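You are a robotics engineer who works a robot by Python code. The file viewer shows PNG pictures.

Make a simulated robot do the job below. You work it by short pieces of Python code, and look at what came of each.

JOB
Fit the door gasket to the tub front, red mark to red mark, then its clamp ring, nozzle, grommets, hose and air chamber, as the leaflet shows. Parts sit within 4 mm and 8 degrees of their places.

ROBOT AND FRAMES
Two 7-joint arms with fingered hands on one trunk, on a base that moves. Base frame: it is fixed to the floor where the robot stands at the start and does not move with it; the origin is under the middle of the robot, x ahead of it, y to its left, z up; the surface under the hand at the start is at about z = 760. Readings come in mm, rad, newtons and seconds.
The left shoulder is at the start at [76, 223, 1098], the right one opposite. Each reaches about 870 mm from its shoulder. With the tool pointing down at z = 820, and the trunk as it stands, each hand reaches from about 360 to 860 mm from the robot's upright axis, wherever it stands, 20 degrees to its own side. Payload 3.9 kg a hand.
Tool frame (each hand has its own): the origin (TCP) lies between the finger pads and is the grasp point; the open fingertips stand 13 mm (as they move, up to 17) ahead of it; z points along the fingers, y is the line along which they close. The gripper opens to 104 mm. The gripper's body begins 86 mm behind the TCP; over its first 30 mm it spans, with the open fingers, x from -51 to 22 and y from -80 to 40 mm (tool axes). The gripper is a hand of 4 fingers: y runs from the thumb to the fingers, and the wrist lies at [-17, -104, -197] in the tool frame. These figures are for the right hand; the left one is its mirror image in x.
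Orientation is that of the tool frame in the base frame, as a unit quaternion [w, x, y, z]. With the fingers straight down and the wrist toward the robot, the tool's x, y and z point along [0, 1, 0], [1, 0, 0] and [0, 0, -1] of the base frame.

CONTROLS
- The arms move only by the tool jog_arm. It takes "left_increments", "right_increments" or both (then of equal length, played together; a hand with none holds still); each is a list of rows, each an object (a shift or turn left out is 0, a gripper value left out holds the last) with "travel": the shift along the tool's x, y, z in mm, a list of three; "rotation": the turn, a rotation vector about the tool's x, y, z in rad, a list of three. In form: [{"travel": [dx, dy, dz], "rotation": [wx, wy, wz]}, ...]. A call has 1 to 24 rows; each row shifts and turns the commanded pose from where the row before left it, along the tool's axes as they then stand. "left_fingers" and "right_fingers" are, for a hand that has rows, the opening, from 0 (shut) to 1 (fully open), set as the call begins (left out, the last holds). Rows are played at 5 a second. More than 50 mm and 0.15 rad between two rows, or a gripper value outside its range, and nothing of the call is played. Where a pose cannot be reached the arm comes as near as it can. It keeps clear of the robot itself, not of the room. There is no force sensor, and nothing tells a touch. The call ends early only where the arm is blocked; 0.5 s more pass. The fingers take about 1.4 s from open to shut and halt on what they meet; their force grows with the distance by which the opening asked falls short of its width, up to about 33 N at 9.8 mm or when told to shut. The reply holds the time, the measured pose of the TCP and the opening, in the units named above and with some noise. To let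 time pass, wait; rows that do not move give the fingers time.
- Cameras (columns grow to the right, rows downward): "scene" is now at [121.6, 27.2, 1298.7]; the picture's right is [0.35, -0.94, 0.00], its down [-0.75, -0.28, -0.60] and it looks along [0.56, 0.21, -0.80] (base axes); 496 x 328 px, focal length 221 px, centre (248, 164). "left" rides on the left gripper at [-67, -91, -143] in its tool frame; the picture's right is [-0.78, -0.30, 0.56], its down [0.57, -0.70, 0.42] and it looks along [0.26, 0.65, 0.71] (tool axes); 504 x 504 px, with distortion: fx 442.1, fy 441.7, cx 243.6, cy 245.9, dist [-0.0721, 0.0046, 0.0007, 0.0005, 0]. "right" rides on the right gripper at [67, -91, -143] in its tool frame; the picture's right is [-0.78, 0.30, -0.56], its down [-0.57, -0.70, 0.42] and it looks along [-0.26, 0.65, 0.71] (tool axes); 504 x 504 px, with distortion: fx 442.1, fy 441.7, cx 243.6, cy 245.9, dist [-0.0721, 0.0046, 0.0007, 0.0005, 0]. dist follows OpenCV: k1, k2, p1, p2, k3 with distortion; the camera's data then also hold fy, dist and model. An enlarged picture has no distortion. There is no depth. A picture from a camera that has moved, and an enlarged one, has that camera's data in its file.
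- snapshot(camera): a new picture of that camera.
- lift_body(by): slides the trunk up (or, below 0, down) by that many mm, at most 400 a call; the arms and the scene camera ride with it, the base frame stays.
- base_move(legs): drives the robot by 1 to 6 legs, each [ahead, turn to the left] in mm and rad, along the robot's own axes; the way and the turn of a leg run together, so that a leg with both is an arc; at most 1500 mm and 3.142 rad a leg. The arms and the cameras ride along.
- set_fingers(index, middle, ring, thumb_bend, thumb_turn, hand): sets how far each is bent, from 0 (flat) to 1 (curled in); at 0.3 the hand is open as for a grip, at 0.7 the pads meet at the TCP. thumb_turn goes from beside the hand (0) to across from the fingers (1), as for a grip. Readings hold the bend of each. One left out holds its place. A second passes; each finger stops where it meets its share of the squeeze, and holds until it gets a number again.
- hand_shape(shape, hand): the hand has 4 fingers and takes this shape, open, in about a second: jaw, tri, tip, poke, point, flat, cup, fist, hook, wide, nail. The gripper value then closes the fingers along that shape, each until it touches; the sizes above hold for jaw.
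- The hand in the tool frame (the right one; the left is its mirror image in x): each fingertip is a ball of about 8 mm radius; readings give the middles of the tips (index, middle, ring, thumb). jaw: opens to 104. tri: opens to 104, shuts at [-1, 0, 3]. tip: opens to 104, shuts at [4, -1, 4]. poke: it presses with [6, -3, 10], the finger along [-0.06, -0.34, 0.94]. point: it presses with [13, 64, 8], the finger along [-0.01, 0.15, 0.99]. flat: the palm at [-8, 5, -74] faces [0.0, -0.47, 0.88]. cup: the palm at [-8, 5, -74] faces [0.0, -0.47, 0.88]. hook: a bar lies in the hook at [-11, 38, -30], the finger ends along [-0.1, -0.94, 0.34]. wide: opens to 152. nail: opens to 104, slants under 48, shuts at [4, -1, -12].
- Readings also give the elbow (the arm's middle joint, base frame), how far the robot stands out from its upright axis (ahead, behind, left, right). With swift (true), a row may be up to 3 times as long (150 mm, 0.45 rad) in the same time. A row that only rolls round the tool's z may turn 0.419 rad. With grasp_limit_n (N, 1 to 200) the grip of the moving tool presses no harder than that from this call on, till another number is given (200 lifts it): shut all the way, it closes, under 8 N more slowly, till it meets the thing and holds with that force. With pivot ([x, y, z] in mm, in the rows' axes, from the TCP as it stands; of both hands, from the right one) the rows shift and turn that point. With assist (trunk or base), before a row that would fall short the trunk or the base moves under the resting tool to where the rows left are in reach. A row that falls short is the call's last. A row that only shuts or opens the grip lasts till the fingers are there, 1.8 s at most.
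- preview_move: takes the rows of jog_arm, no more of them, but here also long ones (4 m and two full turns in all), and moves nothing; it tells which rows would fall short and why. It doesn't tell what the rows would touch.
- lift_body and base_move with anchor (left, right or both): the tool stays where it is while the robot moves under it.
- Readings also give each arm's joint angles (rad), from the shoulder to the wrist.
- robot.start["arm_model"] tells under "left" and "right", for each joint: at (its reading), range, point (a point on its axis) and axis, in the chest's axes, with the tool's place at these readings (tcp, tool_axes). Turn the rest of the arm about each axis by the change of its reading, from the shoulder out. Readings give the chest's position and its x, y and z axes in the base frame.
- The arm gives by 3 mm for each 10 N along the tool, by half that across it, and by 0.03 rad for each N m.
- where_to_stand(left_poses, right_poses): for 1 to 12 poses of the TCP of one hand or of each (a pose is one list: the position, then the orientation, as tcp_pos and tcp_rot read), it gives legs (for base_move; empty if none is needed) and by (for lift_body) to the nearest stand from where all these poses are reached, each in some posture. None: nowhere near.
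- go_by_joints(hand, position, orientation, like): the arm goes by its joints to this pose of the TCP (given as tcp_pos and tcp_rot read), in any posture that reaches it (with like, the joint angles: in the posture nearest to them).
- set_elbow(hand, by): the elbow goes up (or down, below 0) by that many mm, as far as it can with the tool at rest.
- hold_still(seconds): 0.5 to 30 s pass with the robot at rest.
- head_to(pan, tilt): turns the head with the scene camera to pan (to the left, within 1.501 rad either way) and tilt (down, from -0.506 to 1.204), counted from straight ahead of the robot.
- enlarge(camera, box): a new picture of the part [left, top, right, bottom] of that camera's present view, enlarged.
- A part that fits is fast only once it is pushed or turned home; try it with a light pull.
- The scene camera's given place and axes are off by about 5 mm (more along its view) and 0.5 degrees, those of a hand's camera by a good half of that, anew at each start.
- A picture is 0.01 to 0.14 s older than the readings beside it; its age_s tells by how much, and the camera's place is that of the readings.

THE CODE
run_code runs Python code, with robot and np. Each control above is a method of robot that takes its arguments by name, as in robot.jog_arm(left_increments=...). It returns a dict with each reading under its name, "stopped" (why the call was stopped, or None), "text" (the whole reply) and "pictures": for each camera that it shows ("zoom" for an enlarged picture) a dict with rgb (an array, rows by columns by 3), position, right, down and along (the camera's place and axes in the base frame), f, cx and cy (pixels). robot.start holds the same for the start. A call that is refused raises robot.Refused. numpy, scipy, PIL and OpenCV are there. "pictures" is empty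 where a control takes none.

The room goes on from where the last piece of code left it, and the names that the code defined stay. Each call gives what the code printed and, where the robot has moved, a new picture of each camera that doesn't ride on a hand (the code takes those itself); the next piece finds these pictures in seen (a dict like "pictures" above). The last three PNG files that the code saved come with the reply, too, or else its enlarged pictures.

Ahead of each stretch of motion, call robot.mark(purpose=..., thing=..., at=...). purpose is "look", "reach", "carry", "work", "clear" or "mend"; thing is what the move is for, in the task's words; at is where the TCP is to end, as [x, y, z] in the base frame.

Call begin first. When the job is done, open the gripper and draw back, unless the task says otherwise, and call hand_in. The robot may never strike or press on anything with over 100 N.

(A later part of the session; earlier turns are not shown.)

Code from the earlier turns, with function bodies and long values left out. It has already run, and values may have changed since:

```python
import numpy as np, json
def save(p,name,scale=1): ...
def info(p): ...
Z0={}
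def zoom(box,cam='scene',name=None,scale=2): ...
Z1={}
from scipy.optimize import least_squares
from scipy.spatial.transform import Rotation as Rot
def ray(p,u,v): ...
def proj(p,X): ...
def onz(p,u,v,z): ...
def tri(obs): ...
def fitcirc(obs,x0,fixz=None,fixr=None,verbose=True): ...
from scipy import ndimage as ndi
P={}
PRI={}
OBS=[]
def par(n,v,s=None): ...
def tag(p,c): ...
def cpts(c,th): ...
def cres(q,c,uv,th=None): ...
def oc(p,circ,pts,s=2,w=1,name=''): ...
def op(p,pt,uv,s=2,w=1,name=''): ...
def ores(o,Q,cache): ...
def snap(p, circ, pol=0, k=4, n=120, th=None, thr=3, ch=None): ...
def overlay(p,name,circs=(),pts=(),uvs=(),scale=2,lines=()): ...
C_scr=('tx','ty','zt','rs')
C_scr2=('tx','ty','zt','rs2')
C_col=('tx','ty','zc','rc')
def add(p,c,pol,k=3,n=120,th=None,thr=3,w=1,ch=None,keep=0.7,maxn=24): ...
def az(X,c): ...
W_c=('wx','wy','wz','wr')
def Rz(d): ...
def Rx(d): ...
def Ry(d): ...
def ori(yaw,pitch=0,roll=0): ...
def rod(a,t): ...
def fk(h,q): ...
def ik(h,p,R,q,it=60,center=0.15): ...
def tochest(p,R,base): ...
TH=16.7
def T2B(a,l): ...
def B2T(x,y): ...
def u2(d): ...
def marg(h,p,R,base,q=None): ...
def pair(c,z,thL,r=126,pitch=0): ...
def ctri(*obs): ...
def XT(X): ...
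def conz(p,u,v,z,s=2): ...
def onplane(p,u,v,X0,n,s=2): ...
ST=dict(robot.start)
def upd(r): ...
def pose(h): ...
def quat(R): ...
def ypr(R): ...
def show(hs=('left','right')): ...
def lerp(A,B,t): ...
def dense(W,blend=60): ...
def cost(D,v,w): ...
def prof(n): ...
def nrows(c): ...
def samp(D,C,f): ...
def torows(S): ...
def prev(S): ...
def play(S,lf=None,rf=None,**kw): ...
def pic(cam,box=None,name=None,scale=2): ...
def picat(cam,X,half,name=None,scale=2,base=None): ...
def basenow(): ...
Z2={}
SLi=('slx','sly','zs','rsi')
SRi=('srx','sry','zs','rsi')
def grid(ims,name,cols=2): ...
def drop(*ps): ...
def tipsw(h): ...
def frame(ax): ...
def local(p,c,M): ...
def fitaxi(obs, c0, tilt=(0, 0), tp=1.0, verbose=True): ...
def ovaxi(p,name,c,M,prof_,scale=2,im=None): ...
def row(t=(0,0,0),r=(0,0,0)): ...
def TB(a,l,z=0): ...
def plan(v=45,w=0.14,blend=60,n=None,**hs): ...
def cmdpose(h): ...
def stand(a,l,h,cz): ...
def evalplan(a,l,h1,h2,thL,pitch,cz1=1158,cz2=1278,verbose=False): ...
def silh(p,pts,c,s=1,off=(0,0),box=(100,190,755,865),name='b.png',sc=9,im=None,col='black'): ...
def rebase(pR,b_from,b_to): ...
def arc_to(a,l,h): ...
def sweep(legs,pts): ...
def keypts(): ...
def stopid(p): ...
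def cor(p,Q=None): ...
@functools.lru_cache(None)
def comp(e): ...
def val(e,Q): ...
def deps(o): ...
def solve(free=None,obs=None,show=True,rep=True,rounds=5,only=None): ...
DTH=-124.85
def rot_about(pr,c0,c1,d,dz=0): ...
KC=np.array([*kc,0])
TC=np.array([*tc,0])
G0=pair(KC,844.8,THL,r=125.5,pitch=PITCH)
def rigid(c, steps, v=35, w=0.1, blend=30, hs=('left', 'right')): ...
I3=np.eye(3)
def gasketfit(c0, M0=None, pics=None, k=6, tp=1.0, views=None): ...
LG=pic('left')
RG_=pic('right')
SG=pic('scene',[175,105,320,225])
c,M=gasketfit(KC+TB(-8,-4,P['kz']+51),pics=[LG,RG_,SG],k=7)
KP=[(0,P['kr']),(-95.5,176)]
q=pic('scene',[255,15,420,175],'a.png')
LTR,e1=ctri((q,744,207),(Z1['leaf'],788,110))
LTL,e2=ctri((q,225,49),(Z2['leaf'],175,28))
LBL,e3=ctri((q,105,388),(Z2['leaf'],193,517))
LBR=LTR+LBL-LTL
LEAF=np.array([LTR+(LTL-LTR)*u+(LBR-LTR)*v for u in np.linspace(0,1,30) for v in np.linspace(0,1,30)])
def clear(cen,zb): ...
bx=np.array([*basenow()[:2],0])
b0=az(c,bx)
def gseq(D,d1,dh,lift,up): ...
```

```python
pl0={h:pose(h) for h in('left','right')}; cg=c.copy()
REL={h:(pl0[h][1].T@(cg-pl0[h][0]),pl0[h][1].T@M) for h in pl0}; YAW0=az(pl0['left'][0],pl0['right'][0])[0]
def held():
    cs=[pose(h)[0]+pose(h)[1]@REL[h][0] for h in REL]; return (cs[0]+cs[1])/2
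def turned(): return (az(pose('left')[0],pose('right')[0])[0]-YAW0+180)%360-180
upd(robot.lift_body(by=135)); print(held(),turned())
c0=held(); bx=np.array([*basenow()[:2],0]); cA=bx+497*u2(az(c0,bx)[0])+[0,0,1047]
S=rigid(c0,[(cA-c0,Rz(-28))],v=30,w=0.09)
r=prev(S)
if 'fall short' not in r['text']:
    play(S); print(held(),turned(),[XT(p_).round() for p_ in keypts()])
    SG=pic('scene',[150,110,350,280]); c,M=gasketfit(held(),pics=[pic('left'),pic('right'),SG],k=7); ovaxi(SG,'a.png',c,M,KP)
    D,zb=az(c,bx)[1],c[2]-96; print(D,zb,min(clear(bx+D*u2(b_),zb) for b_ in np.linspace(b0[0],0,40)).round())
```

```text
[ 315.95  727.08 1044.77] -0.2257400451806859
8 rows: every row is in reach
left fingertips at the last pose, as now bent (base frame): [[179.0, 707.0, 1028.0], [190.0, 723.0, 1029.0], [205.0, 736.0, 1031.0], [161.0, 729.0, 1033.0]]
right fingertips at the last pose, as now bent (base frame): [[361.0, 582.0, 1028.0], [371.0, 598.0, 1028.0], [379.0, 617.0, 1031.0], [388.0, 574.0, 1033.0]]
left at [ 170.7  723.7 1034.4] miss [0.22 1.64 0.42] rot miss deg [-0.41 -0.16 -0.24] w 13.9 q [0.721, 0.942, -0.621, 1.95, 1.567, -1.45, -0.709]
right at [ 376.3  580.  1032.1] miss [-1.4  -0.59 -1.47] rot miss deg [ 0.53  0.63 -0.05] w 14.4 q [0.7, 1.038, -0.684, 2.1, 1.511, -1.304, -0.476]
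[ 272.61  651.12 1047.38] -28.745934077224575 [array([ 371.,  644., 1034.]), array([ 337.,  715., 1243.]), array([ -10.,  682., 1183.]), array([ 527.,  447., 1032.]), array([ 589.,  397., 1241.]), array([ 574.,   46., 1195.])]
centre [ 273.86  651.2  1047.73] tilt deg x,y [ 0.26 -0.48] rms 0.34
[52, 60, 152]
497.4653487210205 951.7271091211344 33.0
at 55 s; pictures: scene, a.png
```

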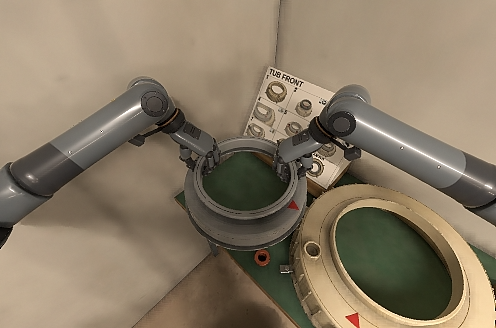

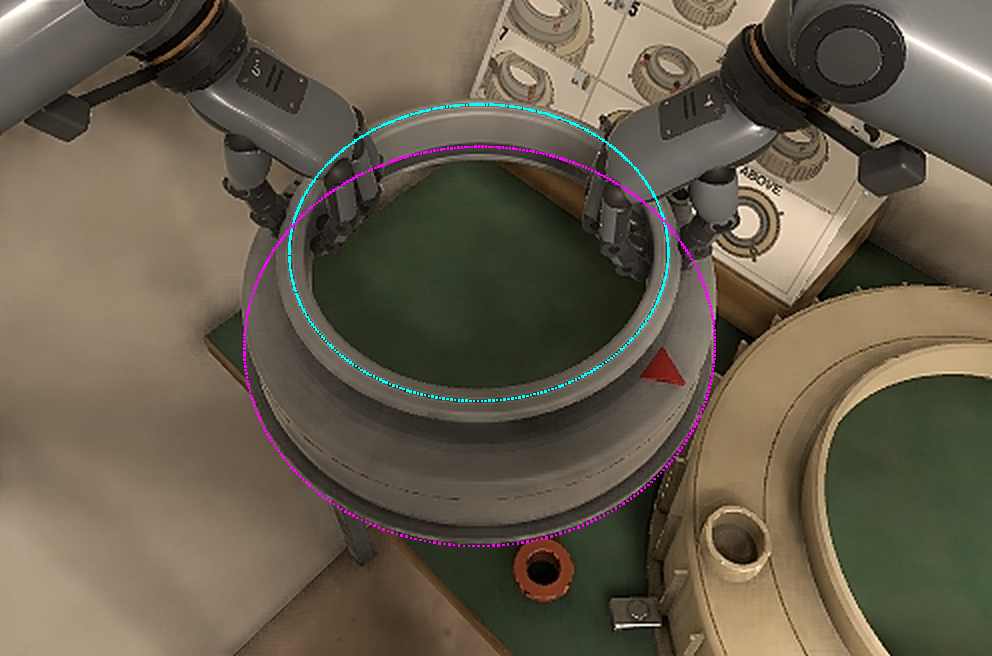

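```python
r=upd(robot.base_move(legs=[[0,float(np.radians(-56))]])); show(); print(held(),turned(),basenow())
SG=pic('scene',[110,90,380,300]); LG=pic('left'); RG_=pic('right')
c,M=gasketfit(held(),pics=[LG,RG_,SG],k=7)
im=overlay(SG,None,[C_scr,C_scr2,C_col,SLi,SRi]); ovaxi(SG,'a.png',c,M,KP,im=im)
```

```text
left [ 529.7  389.4 1033.2] ypr [-90.36   7.45  -0.25] w 13.9 q [0.719, 0.941, -0.62, 1.95, 1.571, -1.45, -0.712] elbow [258.0, 657.4, 1183.9]
right [ 527.2  137.8 1032.8] ypr [90.1   7.34 -0.22] w 14.4 q [0.698, 1.04, -0.682, 2.1, 1.513, -1.304, -0.476] elbow [312.0, -206.1, 1195.4]
base [32.5, 214.9, 0.079] chest [32.1, 216.6, 1289.8] t 57.9
[ 527.04  263.96 1047.17] -84.36437680308376 (32.1, 216.6, 4.640402638391349, 1289.8)
centre [ 529.05  262.84 1046.77] tilt deg x,y [-0.3  -0.52] rms 0.37
[56, 58, 131]
at 58 s; pictures: scene, a.png
```

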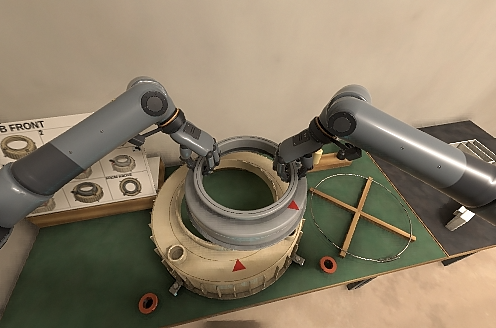

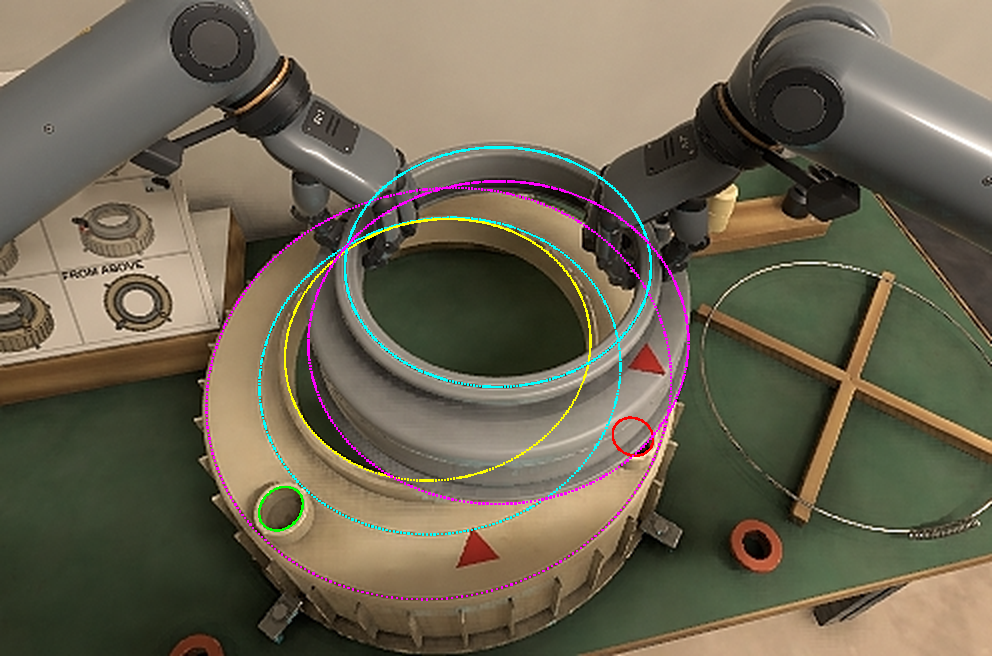

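```python
def redblob(p,X,rad=25):
    im=p['rgb'].astype(float); m=(im[...,0]>1.9*im[...,1])&(im[...,0]>1.9*im[...,2])&(im[...,0]>70)&(im[...,1]<1.35*im[...,2]+8)
    lab,n=ndi.label(m); w=proj(cor(p),X)[0]; best=None
    for i in range(1,n+1):
        yy,xx=np.nonzero(lab==i)
        if len(xx)<25: continue
        d=np.hypot(xx.mean()-w[0],yy.mean()-w[1])
        if best is None or d<best[0]: best=(d,xx+.5,yy+.5)
    return best[1:] if best else None
def markdir(p,c,M,guess):
    X0=c+M@(147*u2(guess)+[0,0,-27.2]); b=redblob(p,X0)
    if b is None: return None
    X=np.array([onplane(p,u,v,X0,M[:,2],1) for u,v in list(zip(*b))[::max(1,len(b[0])//150)]]).mean(0); return az(X,c)
g_=-38.3+turned()
print(g_,markdir(RG_,c,M,g_),markdir(SG,c,M,g_))
md=np.mean([markdir(RG_,c,M,g_)[0],markdir(SG,c,M,g_)[0]]); rest=-163.15-md; print(md,rest)
HK=P['kz']-P['tz']; print(HK)
tgt=TC+[0,0,P['zc']+12+HK]
S=rigid(c,[(tgt-c+[0,0,14],Rz(rest*0.9)@M.T),(tgt-c,Rz(rest)@M.T)],v=25,w=0.09,blend=12)
r=prev(S)
if 'fall short' not in r['text']:
    play(S); print(held(),turned(),[XT(p_).round() for p_ in keypts()])
    SG=pic('scene',[130,110,330,300]); LG=pic('left'); RG_=pic('right')
    c,M=gasketfit(held(),pics=[LG,RG_,SG],k=7); print('off',c-TC,markdir(RG_,c,M,-163),markdir(SG,c,M,-163))
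    im=overlay(SG,None,[C_scr,C_scr2,SLi,SRi]); ovaxi(SG,'a.png',c,M,KP,im=im)
    ovaxi(LG,'b.png',c,M,KP,1.5,im=overlay(LG,None,[C_scr,C_scr2,SLi,SRi],scale=1.5)); ovaxi(RG_,'c.png',c,M,KP,1.5,im=overlay(RG_,None,[C_scr,C_scr2,SLi,SRi],scale=1.5))
```

```text
-122.66437680308375 (-122.82167613908126, 147.40423838012165) (-122.86236578281105, 147.2395216964167)
-122.84202096094616 -40.30797903905385
95.66852397954153
11 rows: every row is in reach
left fingertips at the last pose, as now bent (base frame): [[595.0, 411.0, 1002.0], [610.0, 399.0, 1002.0], [621.0, 382.0, 1005.0], [619.0, 427.0, 1007.0]]
right fingertips at the last pose, as now bent (base frame): [[450.0, 244.0, 1003.0], [465.0, 233.0, 1003.0], [482.0, 223.0, 1005.0], [438.0, 219.0, 1008.0]]
left at [ 611.1  417.9 1006.8] miss [ 0.04 -0.01 -0.74] rot miss deg [-0.42  0.35 -0.36] w 13.9 q [1.033, 0.653, -0.759, 1.243, 1.66, -1.801, -1.639]
right at [ 444.9  229.5 1008. ] miss [-1.21  1.36 -0.31] rot miss deg [ 0.44 -0.26  0.19] w 14.3 q [0.609, 0.85, -0.962, 2.395, 0.705, -1.374, 0.644]
[ 526.91  325.26 1022.73] -125.21271139723568 [array([ 705.,  225., 1007.]), array([ 784.,  252., 1214.]), array([ 491.,  451., 1203.]), array([ 492.,   92., 1008.]), array([ 437.,   34., 1217.]), array([ 248., -250., 1137.])]
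centre [ 527.88  323.89 1021.31] tilt deg x,y [-0.33  0.11] rms 0.35
[54, 64, 131]
off [  -1.78    0.54 1021.31] (-163.0361192538084, 147.59255353248298) (-163.175652589954, 147.21951974821093)
at 61 s; pictures: scene, a.png, b.png, c.png
```

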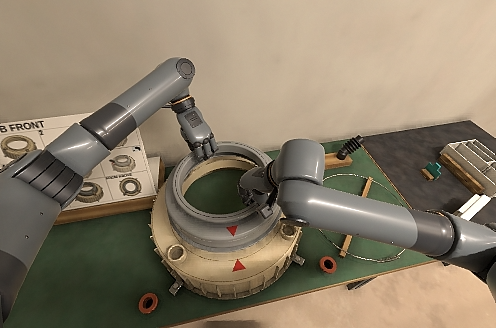

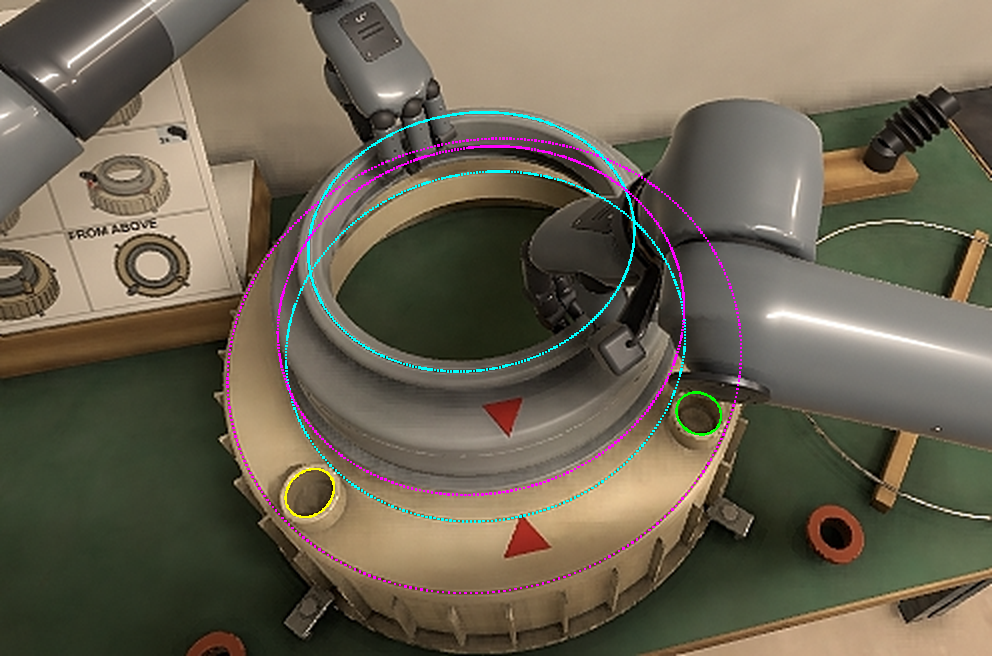

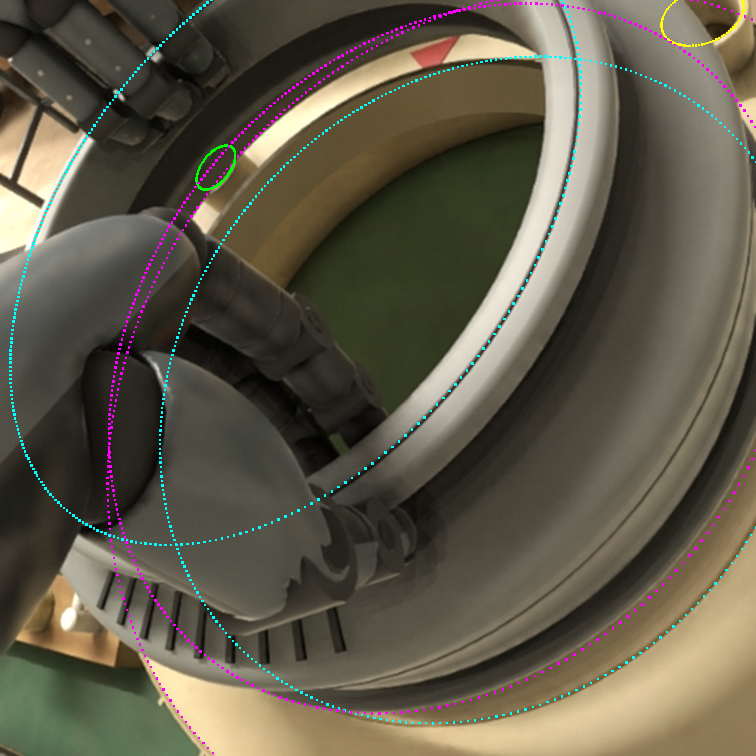

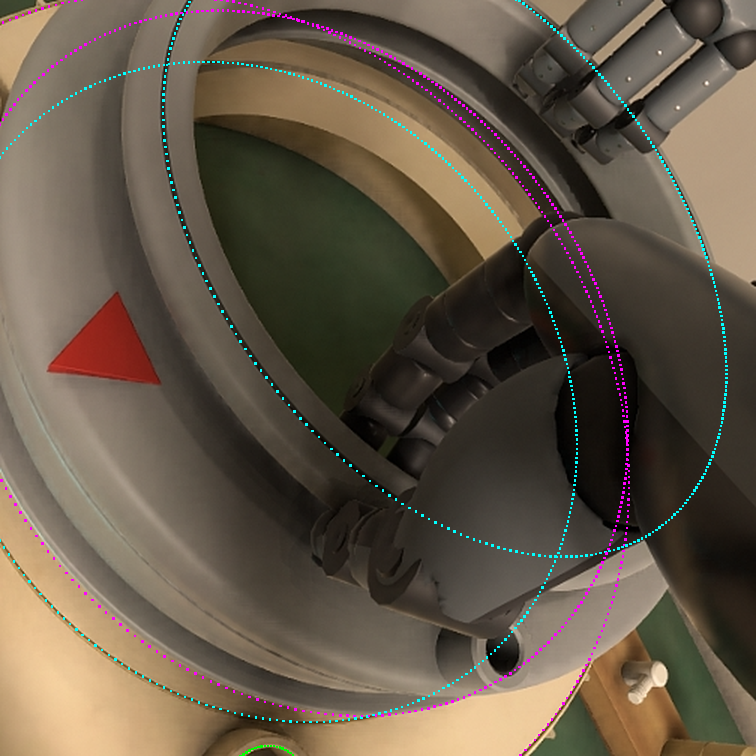

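```python
add(SG,C_scr,'d',k=3,thr=1.2,th=(165,235),n=40); add(SG,C_scr2,'d',k=3,thr=1.2,th=(100,235),n=60); add(SG,SLi,1,k=2,n=20,thr=3)
add(LG,C_scr,'d',k=4,thr=1,th=(60,110),n=30); add(RG_,C_scr,'d',k=4,thr=1,th=(190,240),n=30)
solve(only='t[xyz]|z',rounds=3); TC=np.array([P['tx'],P['ty'],0]); tc=tuple(TC[:2])
c,M=gasketfit(c,M,pics=[LG,RG_,SG],k=4); bot=c-M[:,2]*85; off=(TC-bot)*[1,1,0]; print('off',off)
def defl():
    for h in('left','right'):
        a,b=cmdpose(h),pose(h); print(h,'meas-cmd',b[0]-a[0],'rot',np.degrees(Rot.from_matrix(b[1]@a[1].T).as_rotvec()),'z',b[0][2],'tips',np.array(ST[h+'_fingertips'])[:,1:].ravel())
defl()
robot.mark(purpose='carry',thing='door gasket onto the collar of the tub front',at=[float(x) for x in pose('left')[0]+[0,0,-45]])
play(rigid(c,[(off+[0,0,-5],I3),(off+[0,0,-24],I3)],v=5,blend=2)); defl()
def gk(name=True):
    global SG,LG,RG_,c,M
    SG=pic('scene',[130,110,330,300]); LG=pic('left'); RG_=pic('right')
    c,M=gasketfit(held(),pics=[LG,RG_,SG],k=7); print('off',c-TC,'gap',(c[2]-HK-P['zt']).round(1),'mark',markdir(SG,c,M,-163))
    im=overlay(SG,None,[C_scr]); ovaxi(SG,'a.png',c,M,KP,im=im)
gk()
```

```text
tz=760.7±1.9, tx=529.6±0.3, ty=323.1±0.4, zt=880.6±1.5, zc=914.6±1.5, zs=903.4±1.5, zg=785.2±1.5
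centre [ 528.08  323.9  1021.21] tilt deg x,y [-0.44  0.12] rms 0.27
[55, 63, 134]
off [ 0.9 -0.6 -0. ]
left meas-cmd [-0.06  0.11 -0.53] rot [-0.42  0.32 -0.4 ] z 1006.8 tips [ 15.4   3.1  14.8   2.8  20.2  -0.4 -12.4   2.5]
right meas-cmd [-1.18  0.97 -0.05] rot [ 0.43 -0.25  0.17] z 1008.0 tips [ 14.5   3.5  16.6   2.8  18.5  -0.8 -11.9   1.7]
left at [612.  417.2 983.8] miss [-0.06  0.01  0.47] rot miss deg [-0.42  0.32 -0.36] w 13.9 q [1.014, 0.628, -0.777, 1.206, 1.632, -1.77, -1.674]
right at [447.3 227.1 985.2] miss [ 0.32 -0.84  1.15] rot miss deg [ 0.45 -0.23  0.43] w 14.3 q [0.576, 0.848, -0.995, 2.36, 0.656, -1.323, 0.623]
left meas-cmd [-0.22 -0.02  0.74] rot [-0.42  0.33 -0.36] z 983.8 tips [ 15.4   3.1  14.8   2.8  20.2  -0.4 -12.4   2.5]
right meas-cmd [ 0.44 -0.79  1.25] rot [ 0.45 -0.24  0.42] z 985.2 tips [ 14.5   3.5  16.6   2.8  18.5  -0.8 -11.9   1.7]
centre [528.88 323.02 998.97] tilt deg x,y [-0.07  0.55] rms 0.33
[44, 62, 129]
off [ -0.75  -0.1  998.97] gap 22.7 mark (-162.7638819322692, 147.1340687736108)
at 63 s; pictures: scene, a.png
```

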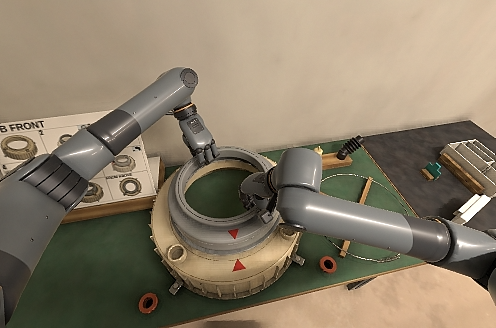

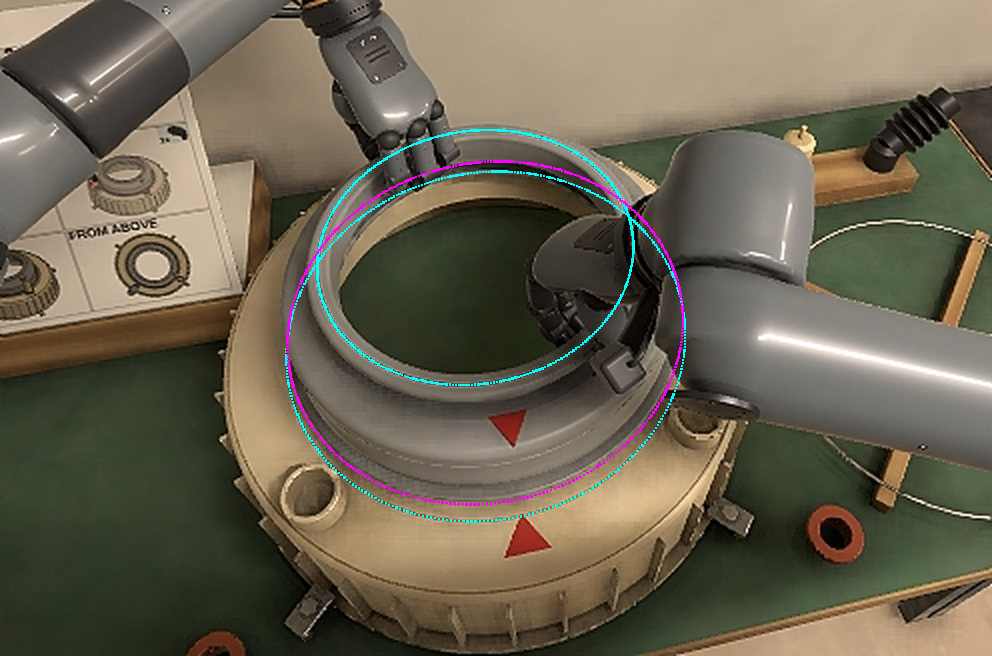

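```python
robot.mark(purpose='work',thing='door gasket pressed home on the collar',at=[float(x) for x in pose('left')[0]+[0,0,-23]])
play(rigid(c,[(np.array([0.5,0,-25.]),I3)],v=5)); defl(); gk()
```

```text
left at [612.2 417.2 962.4] miss [-0.52 -0.02  4.34] rot miss deg [-0.68  0.29 -0.26] w 13.8 q [1.0, 0.604, -0.792, 1.164, 1.607, -1.74, -1.709]
right at [447.6 227.1 962.1] miss [ 0.24 -0.79  3.15] rot miss deg [ 0.06 -0.25 -0.07] w 14.3 q [0.553, 0.831, -1.035, 2.318, 0.602, -1.29, 0.621]
left meas-cmd [-0.45  0.01  4.04] rot [-0.7   0.29 -0.26] z 962.4 tips [ 15.4   3.1  14.8   2.8  20.2  -0.4 -12.4   2.5]
right meas-cmd [ 0.02 -0.79  3.02] rot [ 0.06 -0.25 -0.08] z 962.1 tips [ 14.5   3.5  16.6   2.8  18.5  -0.8 -11.9   1.7]
centre [529.9  322.48 976.51] tilt deg x,y [-0.05 -0.12] rms 0.42
[48, 54, 127]
off [  0.27  -0.64 976.51] gap 0.3 mark (-162.9817601141532, 146.91459545234343)
at 65 s; pictures: scene, a.png
```

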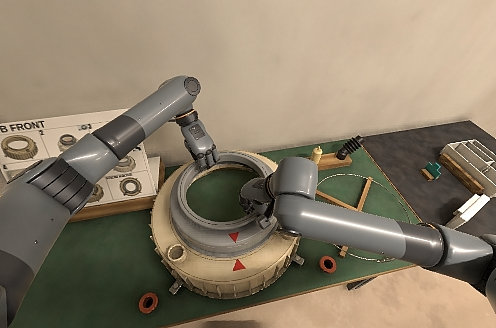

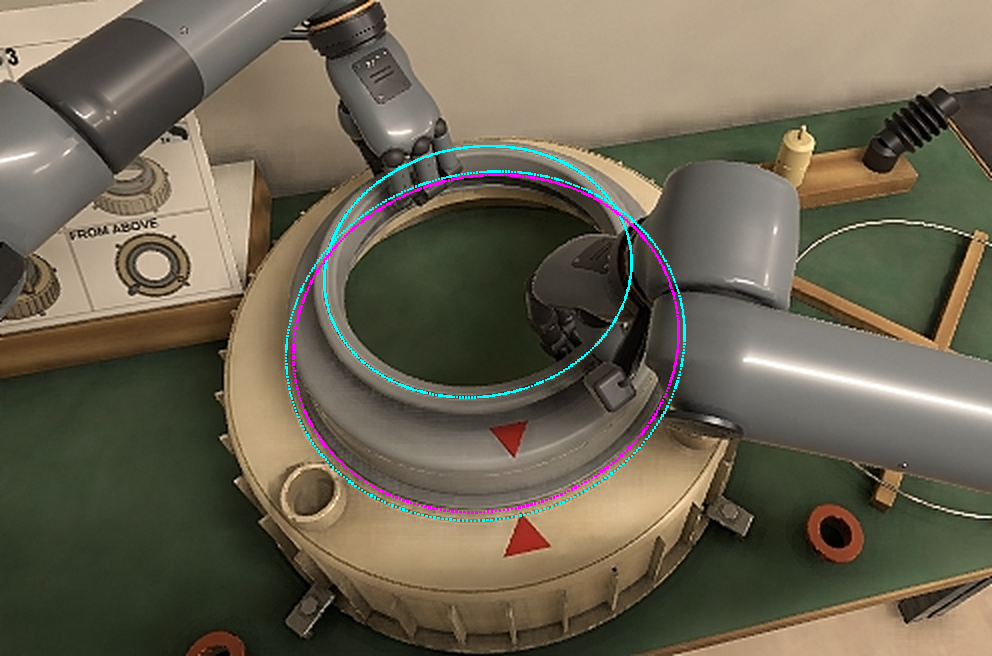

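```python
play(rigid(c,[(np.array([0,0,-4.]),I3)],v=2)); defl(); gk()
robot.mark(purpose='work',thing='door gasket, light pull to check it is fast',at=[float(x) for x in pose('left')[0]])
play(rigid(c,[(np.array([0,0,12.]),I3)],v=4)); defl(); gk()
```

```text
left at [612.  417.1 962.1] miss [-0.65 -0.09  7.74] rot miss deg [-0.6  -0.12 -0.17] w 13.9 q [1.0, 0.6, -0.792, 1.159, 1.604, -1.738, -1.714]
right at [447.6 227.3 961.7] miss [ 0.02 -0.59  6.62] rot miss deg [ 0.09 -0.51 -0.17] w 14.4 q [0.552, 0.829, -1.038, 2.314, 0.593, -1.286, 0.623]
left meas-cmd [-0.77 -0.15  7.86] rot [-0.59 -0.11 -0.17] z 962.1 tips [ 15.4   3.1  14.8   2.8  20.2  -0.4 -12.4   2.5]
right meas-cmd [ 0.01 -0.76  6.59] rot [ 0.09 -0.51 -0.17] z 961.7 tips [ 14.5   3.5  16.6   2.8  18.5  -0.8 -11.9   1.7]
centre [530.   322.29 976.53] tilt deg x,y [-0.08 -0.07] rms 0.32
[56, 62, 133]
off [  0.37  -0.83 976.53] gap 0.3 mark (-162.93018590516945, 147.67911260207887)
left at [611.9 416.2 962.4] miss [-0.87 -1.05 -3.84] rot miss deg [-0.64  0.4  -0.25] w 13.6 q [0.997, 0.607, -0.787, 1.176, 1.609, -1.747, -1.7]
right at [447.4 228.6 963. ] miss [-0.19  0.54 -4.11] rot miss deg [-0.13  0.19  0.02] w 13.9 q [0.555, 0.833, -1.03, 2.323, 0.614, -1.3, 0.623]
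left meas-cmd [-1.08 -1.04 -4.13] rot [-0.66  0.4  -0.26] z 962.4 tips [ 15.4   3.1  16.8   4.2  20.2  -0.4 -12.4   2.5]
right meas-cmd [-0.21  0.69 -4.11] rot [-0.14  0.2   0.02] z 963.0 tips [ 14.5   3.5  16.6   2.8  18.5  -0.8 -11.9   1.7]
centre [530.03 322.67 976.49] tilt deg x,y [-0.02 -0.14] rms 0.36
[58, 54, 132]
off [  0.4   -0.44 976.49] gap 0.3 mark (-162.99169415573834, 147.24399200105213)
at 67 s; pictures: scene, a.png
```

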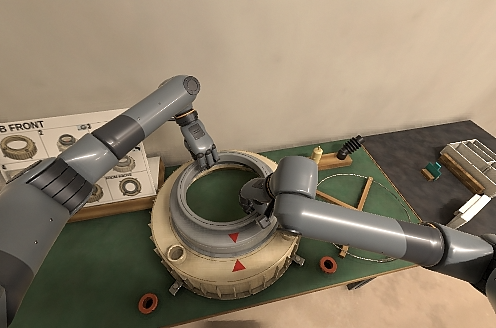

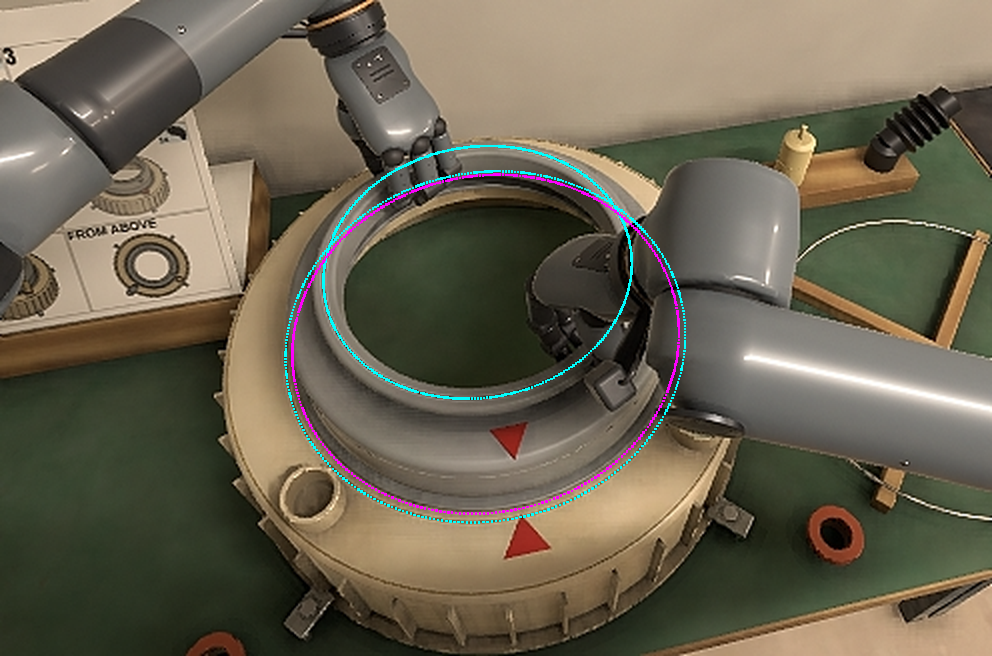

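```python
KT=c.copy(); Z7={}
Z7['Lfoot']=pic('left',[330,320,504,494],'a.png'); Z7['Rboss']=pic('right',[280,385,390,495],'b.png'); Z7['ring']=pic('scene',[305,165,425,270],'c.png')
Z7['Sfoot']=pic('scene',[205,220,271,275]); Z7['Rfoot']=pic('right',[0,330,174,504])
```

```text
at 67 s; pictures: a.png, b.png, c.png
```

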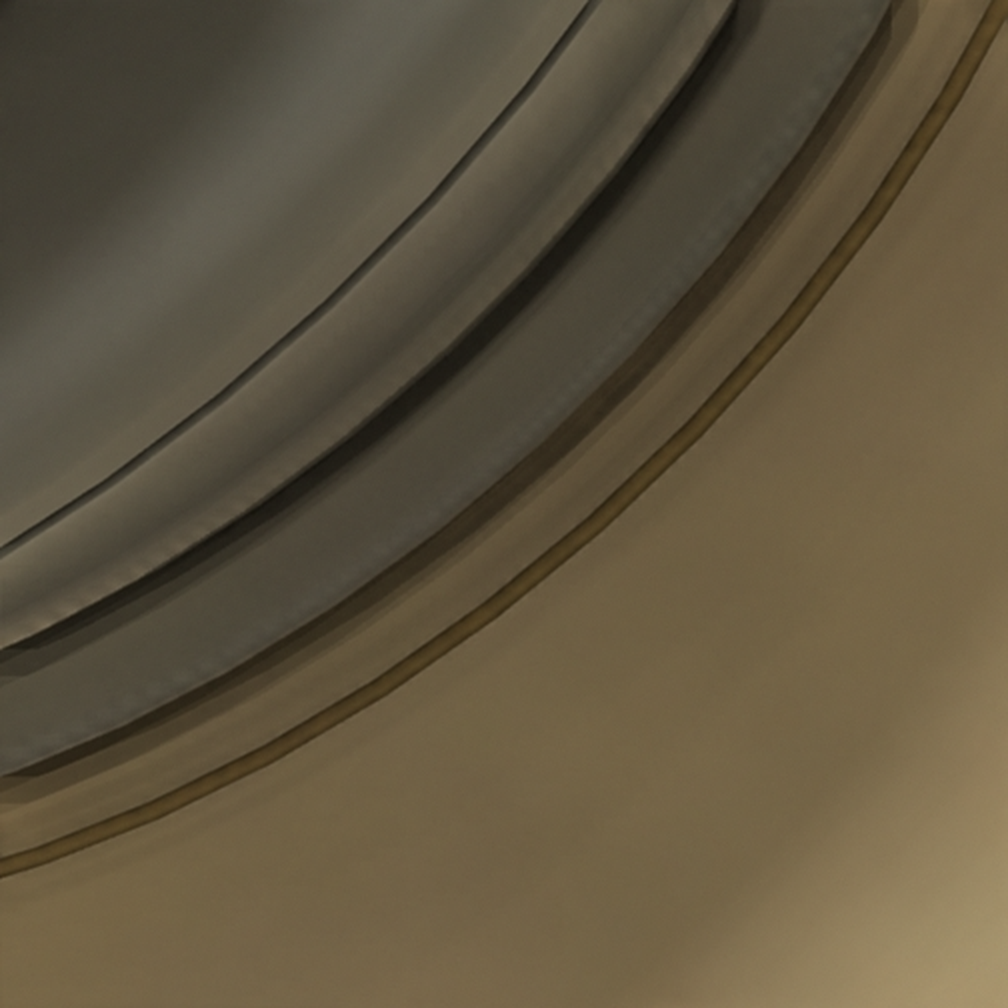

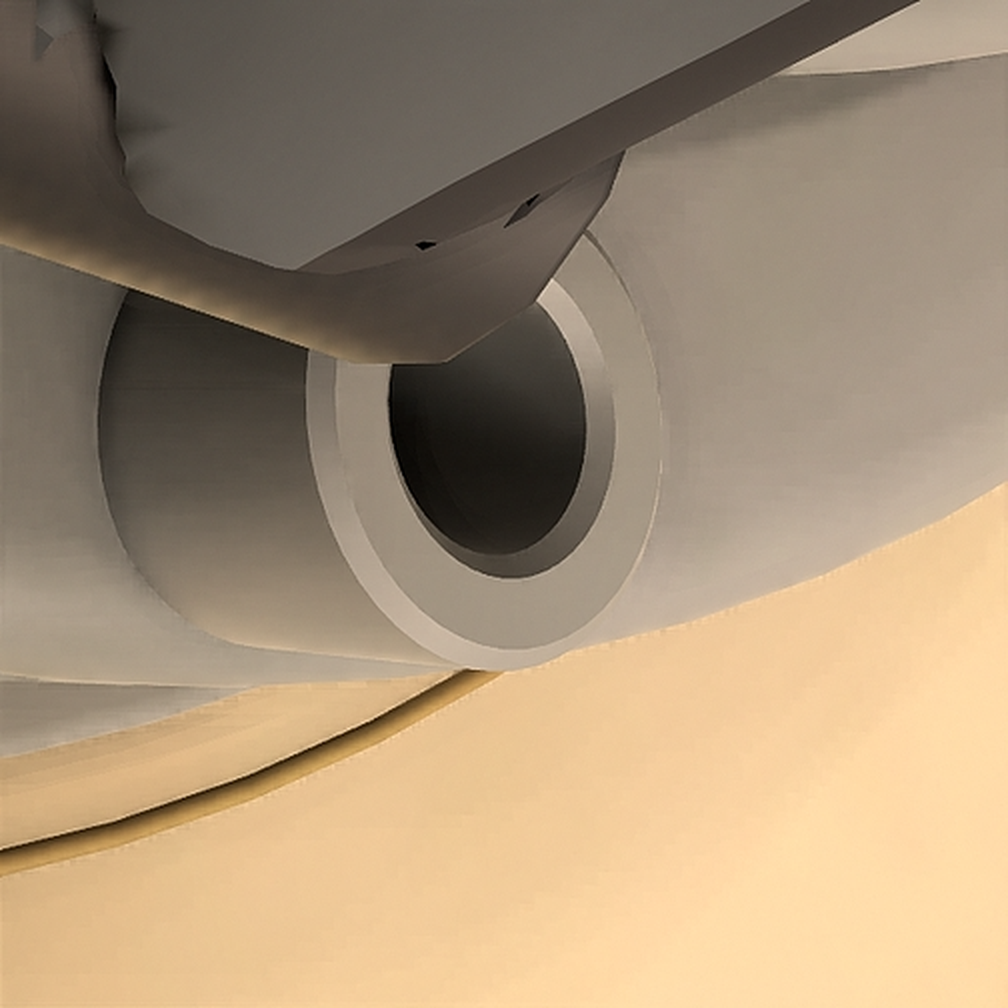

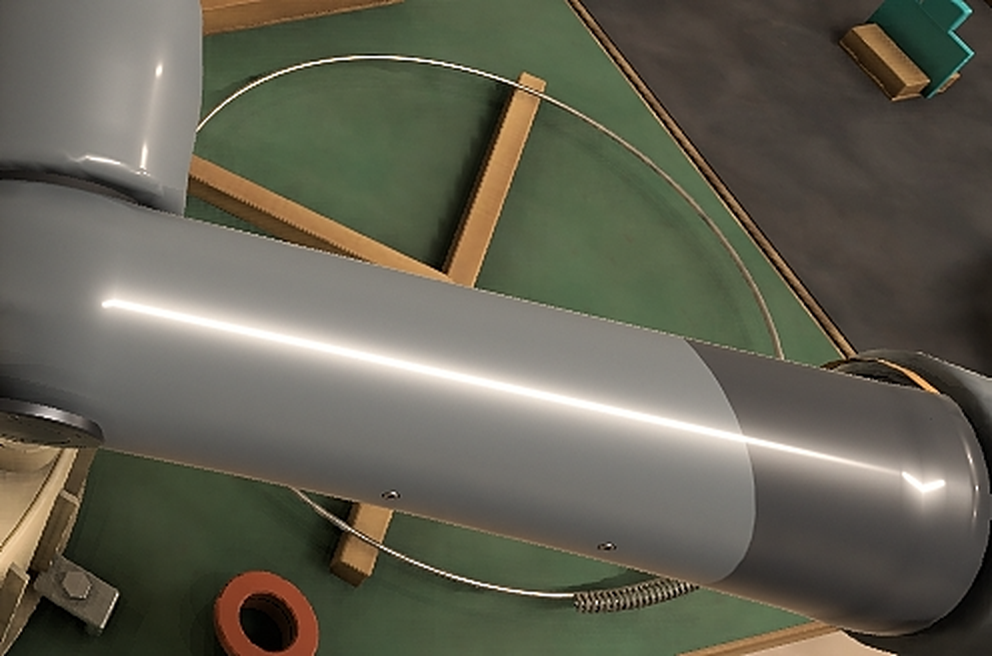

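```python
OBS[:]=[o for o in OBS if o['e']!=W_c]; PRI.pop('wr'); PRI['wz']=(784,8)
P.update(wx=587,wy=-135,wz=783.5,wr=169.5)
for it in range(2):
    OBS[:]=[o for o in OBS if o['e']!=W_c]; k=5-2*it
    uu=[add(Z0['ring'],W_c,'b',k=k,thr=3,th=(-140,175),ch=(1,0,0)),add(Z2['ring'],W_c,'b',k=k,thr=3,th=(-140,175),ch=(1,0,0)),add(Z7['ring'],W_c,'b',k=k,thr=3,th=(-75,50),n=40,ch=(1,0,0)),add(Z1['Rr'],W_c,'b',k=k+2,thr=3,th=(10,140),n=60,ch=(1,0,0))]
    solve(only='w',rounds=3,rep=it==1)
grid([overlay(p_,None,[W_c],uvs=[u_],scale=1) for p_,u_ in zip([Z0['ring'],Z2['ring'],Z7['ring'],Z1['Rr']],uu)],'a.png')
wc=(P['wx'],P['wy']); WC=np.array([*wc,0])
for p_,pts in [(Z0['ring'],[(477,572),(650,585)]),(Z7['ring'],[(575,602)])]: print('spring',[np.round(az(conz(p_,u,v,P['wz']),wc),1) for u,v in pts])
print('spring zoom',[np.round(az(conz(Z0['scr'],u,v,P['wz'],1),wc),1) for u,v in [(93,150),(93,182),(400,166),(400,203),(245,168),(245,204),(20,123),(20,137)]])
def evalring(a,l,h1,h2,thL,pitch,cz):
    out=[]
    for cen,z,hh in [(WC,787,h1),(WC,1000,h1),(TC,1000,h2),(TC,895,h2)]:
        pr=pair(cen,z,thL+TH,r=170,pitch=pitch)
        for h in pr: out.append(round(float(marg(h,*pr[h],stand(a,l,hh,cz))[0]),2))
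    return out
for a,l in [(60,-100),(60,-50),(90,-20),(90,50)]:
    for h1,h2 in [(0,0),(10,10),(-10,15)]:
        print(a,l,h1,h2,evalring(a,l,h1,h2,113,0,1260))
```

```text
wx=587.4±1.0, wy=-134.7±0.8, wz=784.0±1.8, wr=168.5±0.4
wx=587.6±1.0, wy=-134.8±0.8, wz=783.7±1.8, wr=168.6±0.4
spring [array([-175.3,  171.2]), array([-150.4,  172.5])]
spring [array([-175. ,  171.3])]
spring zoom [array([-175.1,  168.1]), array([-175.1,  176.7]), array([-149.9,  168.1]), array([-151.5,  176.8]), array([-162.8,  166.7]), array([-163.6,  176. ]), array([179. , 166.6]), array([179.2, 170.4])]
60 -100 0 0 [0.59, 0.47, 0.14, 0.3, 0.71, 0.43, 0.82, -0.09]
60 -100 10 10 [0.71, 0.54, 0.28, 0.36, 0.65, 0.63, 0.77, 0.61]
60 -100 -10 15 [0.48, -0.03, 0.01, 0.27, 0.62, 0.64, 0.74, 0.75]
60 -50 0 0 [0.69, 0.18, 0.25, 0.24, 0.58, 0.57, 0.69, 0.35]
60 -50 10 10 [0.68, 0.46, 0.39, 0.28, 0.67, 0.6, 0.79, 0.71]
60 -50 -10 15 [0.57, -0.25, 0.11, 0.2, 0.68, 0.62, 0.8, 0.73]
90 -20 0 0 [0.69, 0.34, 0.24, 0.23, 0.41, 0.59, 0.52, 0.69]
90 -20 10 10 [0.63, 0.46, 0.37, 0.29, 0.5, 0.62, 0.62, 0.73]
90 -20 -10 15 [0.58, -0.14, 0.11, 0.19, 0.55, 0.64, 0.68, 0.75]
90 50 0 0 [0.58, -0.24, 0.44, 0.12, 0.27, 0.55, 0.39, 0.64]
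90 50 10 10 [0.43, -0.09, 0.55, 0.16, 0.37, 0.58, 0.5, 0.69]
90 50 -10 15 [0.71, -0.54, 0.31, 0.08, 0.44, 0.6, 0.57, 0.71]
at 67 s; pictures: a.png
```

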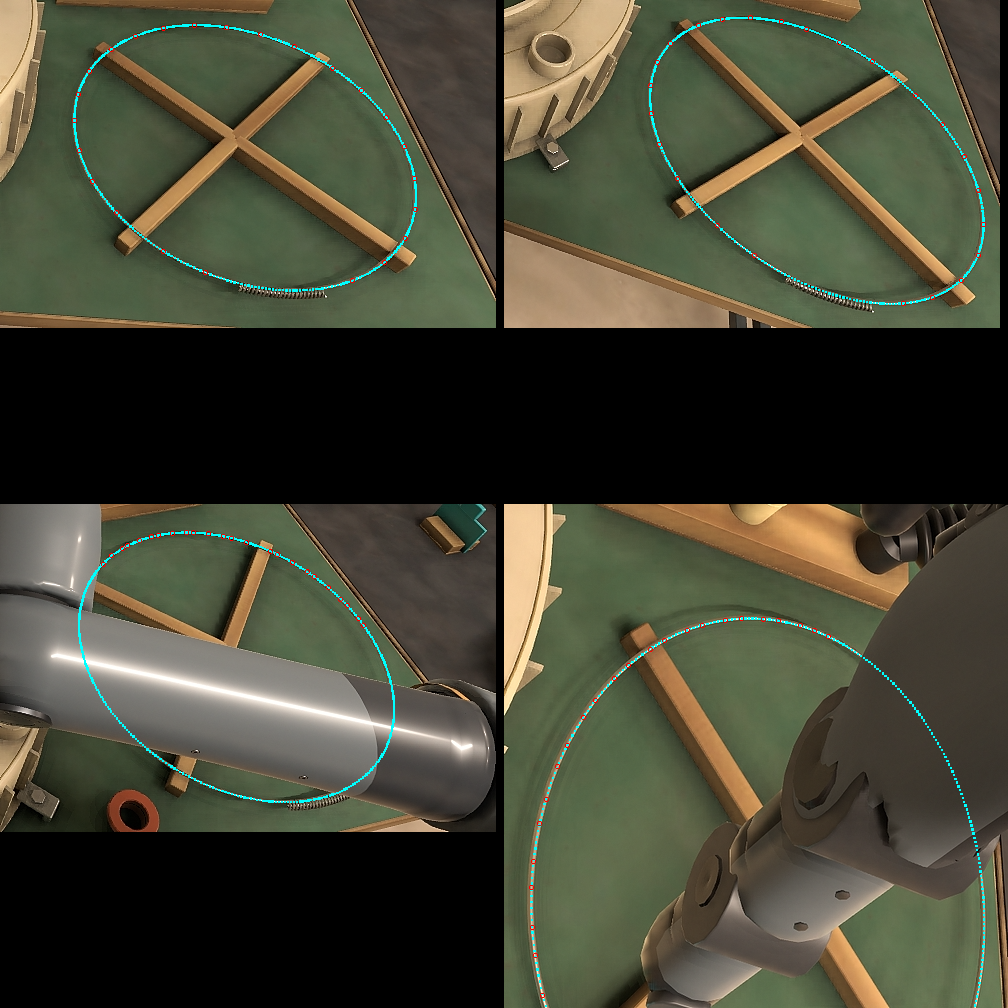

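```python
def inrobot(x,y,z,yaw,pitch=0):
    b=basenow(); return Rz(b[2])@[x,y,0]+[b[0],b[1],z],ori(yaw+b[2],pitch)
trL=inrobot(440,130,1050,-80); trR=inrobot(500,-205,1050,100)
robot.mark(purpose='clear',thing='door gasket',at=[float(x) for x in trL[0]])
S=rigid(c,[(np.array([0,0,-3.5]),I3)],v=4); n=len(S['left'])-1
upd(robot.jog_arm(left_increments=torows(S['left'])+[row()]*2,right_increments=torows(S['right'])+[row()]*2,left_fingers=0.45,right_fingers=0.45))
print(ST['left_gripper_width'],ST['right_gripper_width'])
up={h:(pose(h)[0]+[0,0,70],pose(h)[1]) for h in('left','right')}
S=plan(left=[up['left'],trL],right=[up['right'],trR],blend=30)
r=prev(S)
if 'fall short' not in r['text'] and min(ST['left_gripper_width'],ST['right_gripper_width'])>38:
    play(S)
    S8=pic('scene'); Z8={'k':pic('scene',[150,125,310,290])}; overlay(Z8['k'],'a.png',[C_scr])
    Z8['L']=pic('left',name='b.png',scale=1.5); Z8['R']=pic('right')
    robot.mark(purpose='look',thing='floor to the right of the robot, before turning')
    upd(robot.head_to(pan=-1.45,tilt=0.6)); print(ST['stands out'])
```

```text
46.6 47.4
11 rows: every row is in reach
left fingertips at the last pose, as now bent (base frame): [[460.0, 347.0, 1046.0], [481.0, 353.0, 1046.0], [501.0, 357.0, 1050.0], [454.0, 411.0, 1047.0]]
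right fingertips at the last pose, as now bent (base frame): [[531.0, 79.0, 1046.0], [551.0, 84.0, 1046.0], [572.0, 90.0, 1050.0], [557.0, 20.0, 1047.0]]
left at [ 461.4  380.2 1049.2] miss [-0.62 -0.01 -0.8 ] rot miss deg [ 0.01 -0.11  0.17] w 46.6 q [0.424, 1.148, -0.442, 2.316, 1.536, -1.208, -0.401]
right at [ 546.5   48.8 1051.7] miss [-2.46 -2.37  1.7 ] rot miss deg [0.11 0.01 0.17] w 47.4 q [0.613, 1.134, -0.471, 1.899, 1.871, -1.463, -1.021]
[586.0, 239.0, 548.0, 541.0]
at 73 s; pictures: scene, a.png, b.png
```

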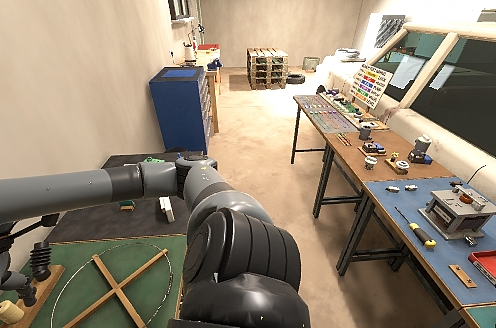

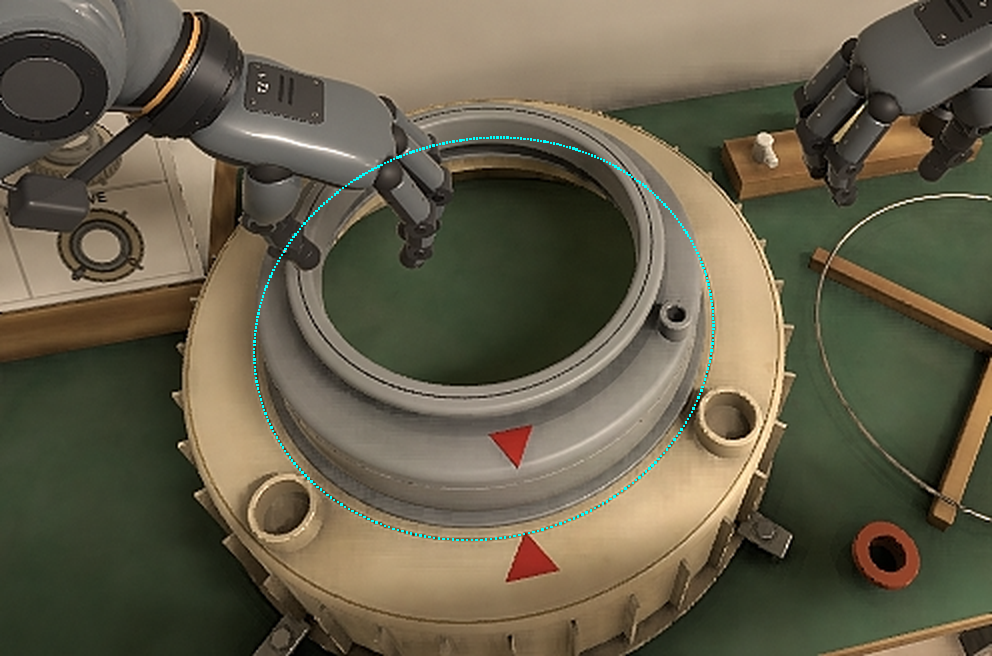

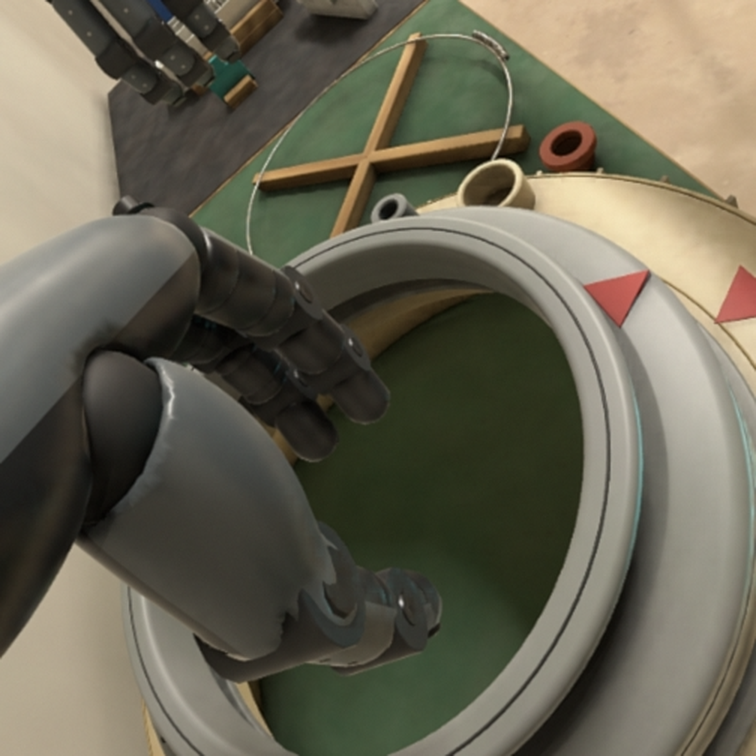

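```python
S9=tag(seen['scene'],'scene')
for z in (760,850): print(z,[XT(conz(S9,u,v,z,1)).round() for u,v in [(293,97),(363,182),(460,328),(445,212)]])
print('feet',[XT(conz(S9,u,v,0,1)).round() for u,v in [(341,274),(316,217)]])
print([XT(p_).round() for p_ in keypts()],XT([*basenow()[:2],0]),basenow())
x,y,_=ST['robot x, y, heading']; t=T2B(78,-25)-[x,y]; ch=np.degrees(np.arctan2(t[1],t[0]))
legs=[[0.,float(np.radians(ch-basenow()[2]))],[float(np.linalg.norm(t)),0.],[0.,float(np.radians(10+TH-ch))]]; print(legs)
sw,end=sweep(legs,keypts()); print(end,'min a',sw[:,:,0].min(0),'max a',sw[:,:,0].max(0),'max l',sw[:,:,1].max(0))
```

```text
760 [array([ -543., -2193.,   760.]), array([-558., -766.,  760.]), array([-498., -108.,  760.]), array([-817., -527.,  760.])]
850 [array([ -463., -1920.,   850.]), array([-476., -663.,  850.]), array([-423.,  -84.,  850.]), array([-704., -453.,  850.])]
feet [array([-582., -680.,    0.]), array([ -583., -1201.,     0.])]
[array([ 551.,  232., 1049.]), array([ 572.,  335., 1246.]), array([ 369.,  621., 1190.]), array([ 538., -111., 1051.]), array([ 551., -215., 1248.]), array([ 211., -300., 1208.])] [ 91.53 198.26   0.  ] (30.7, 216.2, 4.651824300105324, 1288.4)
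[[0.0, -1.4276080061471834], [221.9962900632389, 0.0], [0.0, 1.812421266168551]]
(array([ 78., -25.]), 9.999999999999922) min a [ 178.3   283.54  174.6  -162.43 -263.98 -396.2    78.  ] max a [552.69 591.24 599.14 605.36 656.99 373.52  92.88] max l [ 198.95  300.65  600.09 -141.45 -234.52    9.    196.5 ]
at 73 s; pictures: none, as the robot has not moved
```

```python
robot.mark(purpose='reach',thing='clamp ring',at=[float(x) for x in pair(WC,788,113+TH,r=169)['left'][0]])
r=upd(robot.base_move(legs=legs))
r=upd(robot.head_to(pan=-0.2,tilt=0.92))
show(); print(XT([*basenow()[:2],0]),basenow()[2]-TH)
LH=pic('left',name='a.png',scale=1.5); RH=pic('right',name='b.png',scale=1.5)
```

```text
left [ 421.1  315.5 1050.2] ypr [-52.66   0.     0.  ] w 46.6 q [0.422, 1.148, -0.44, 2.316, 1.539, -1.21, -0.405] elbow [37.9, 504.0, 1186.5]
right [ 626.9   43.2 1050.4] ypr [127.34  -0.15   0.07] w 47.4 q [0.613, 1.133, -0.471, 1.897, 1.869, -1.463, -1.019] elbow [494.8, -312.0, 1207.4]
base [86.8, -3.4, 0.477] chest [87.4, -2.6, 1289.9] t 84.2
[ 82.97 -27.61   0.  ] 10.610740883077806
at 84 s; pictures: scene, a.png, b.png
```

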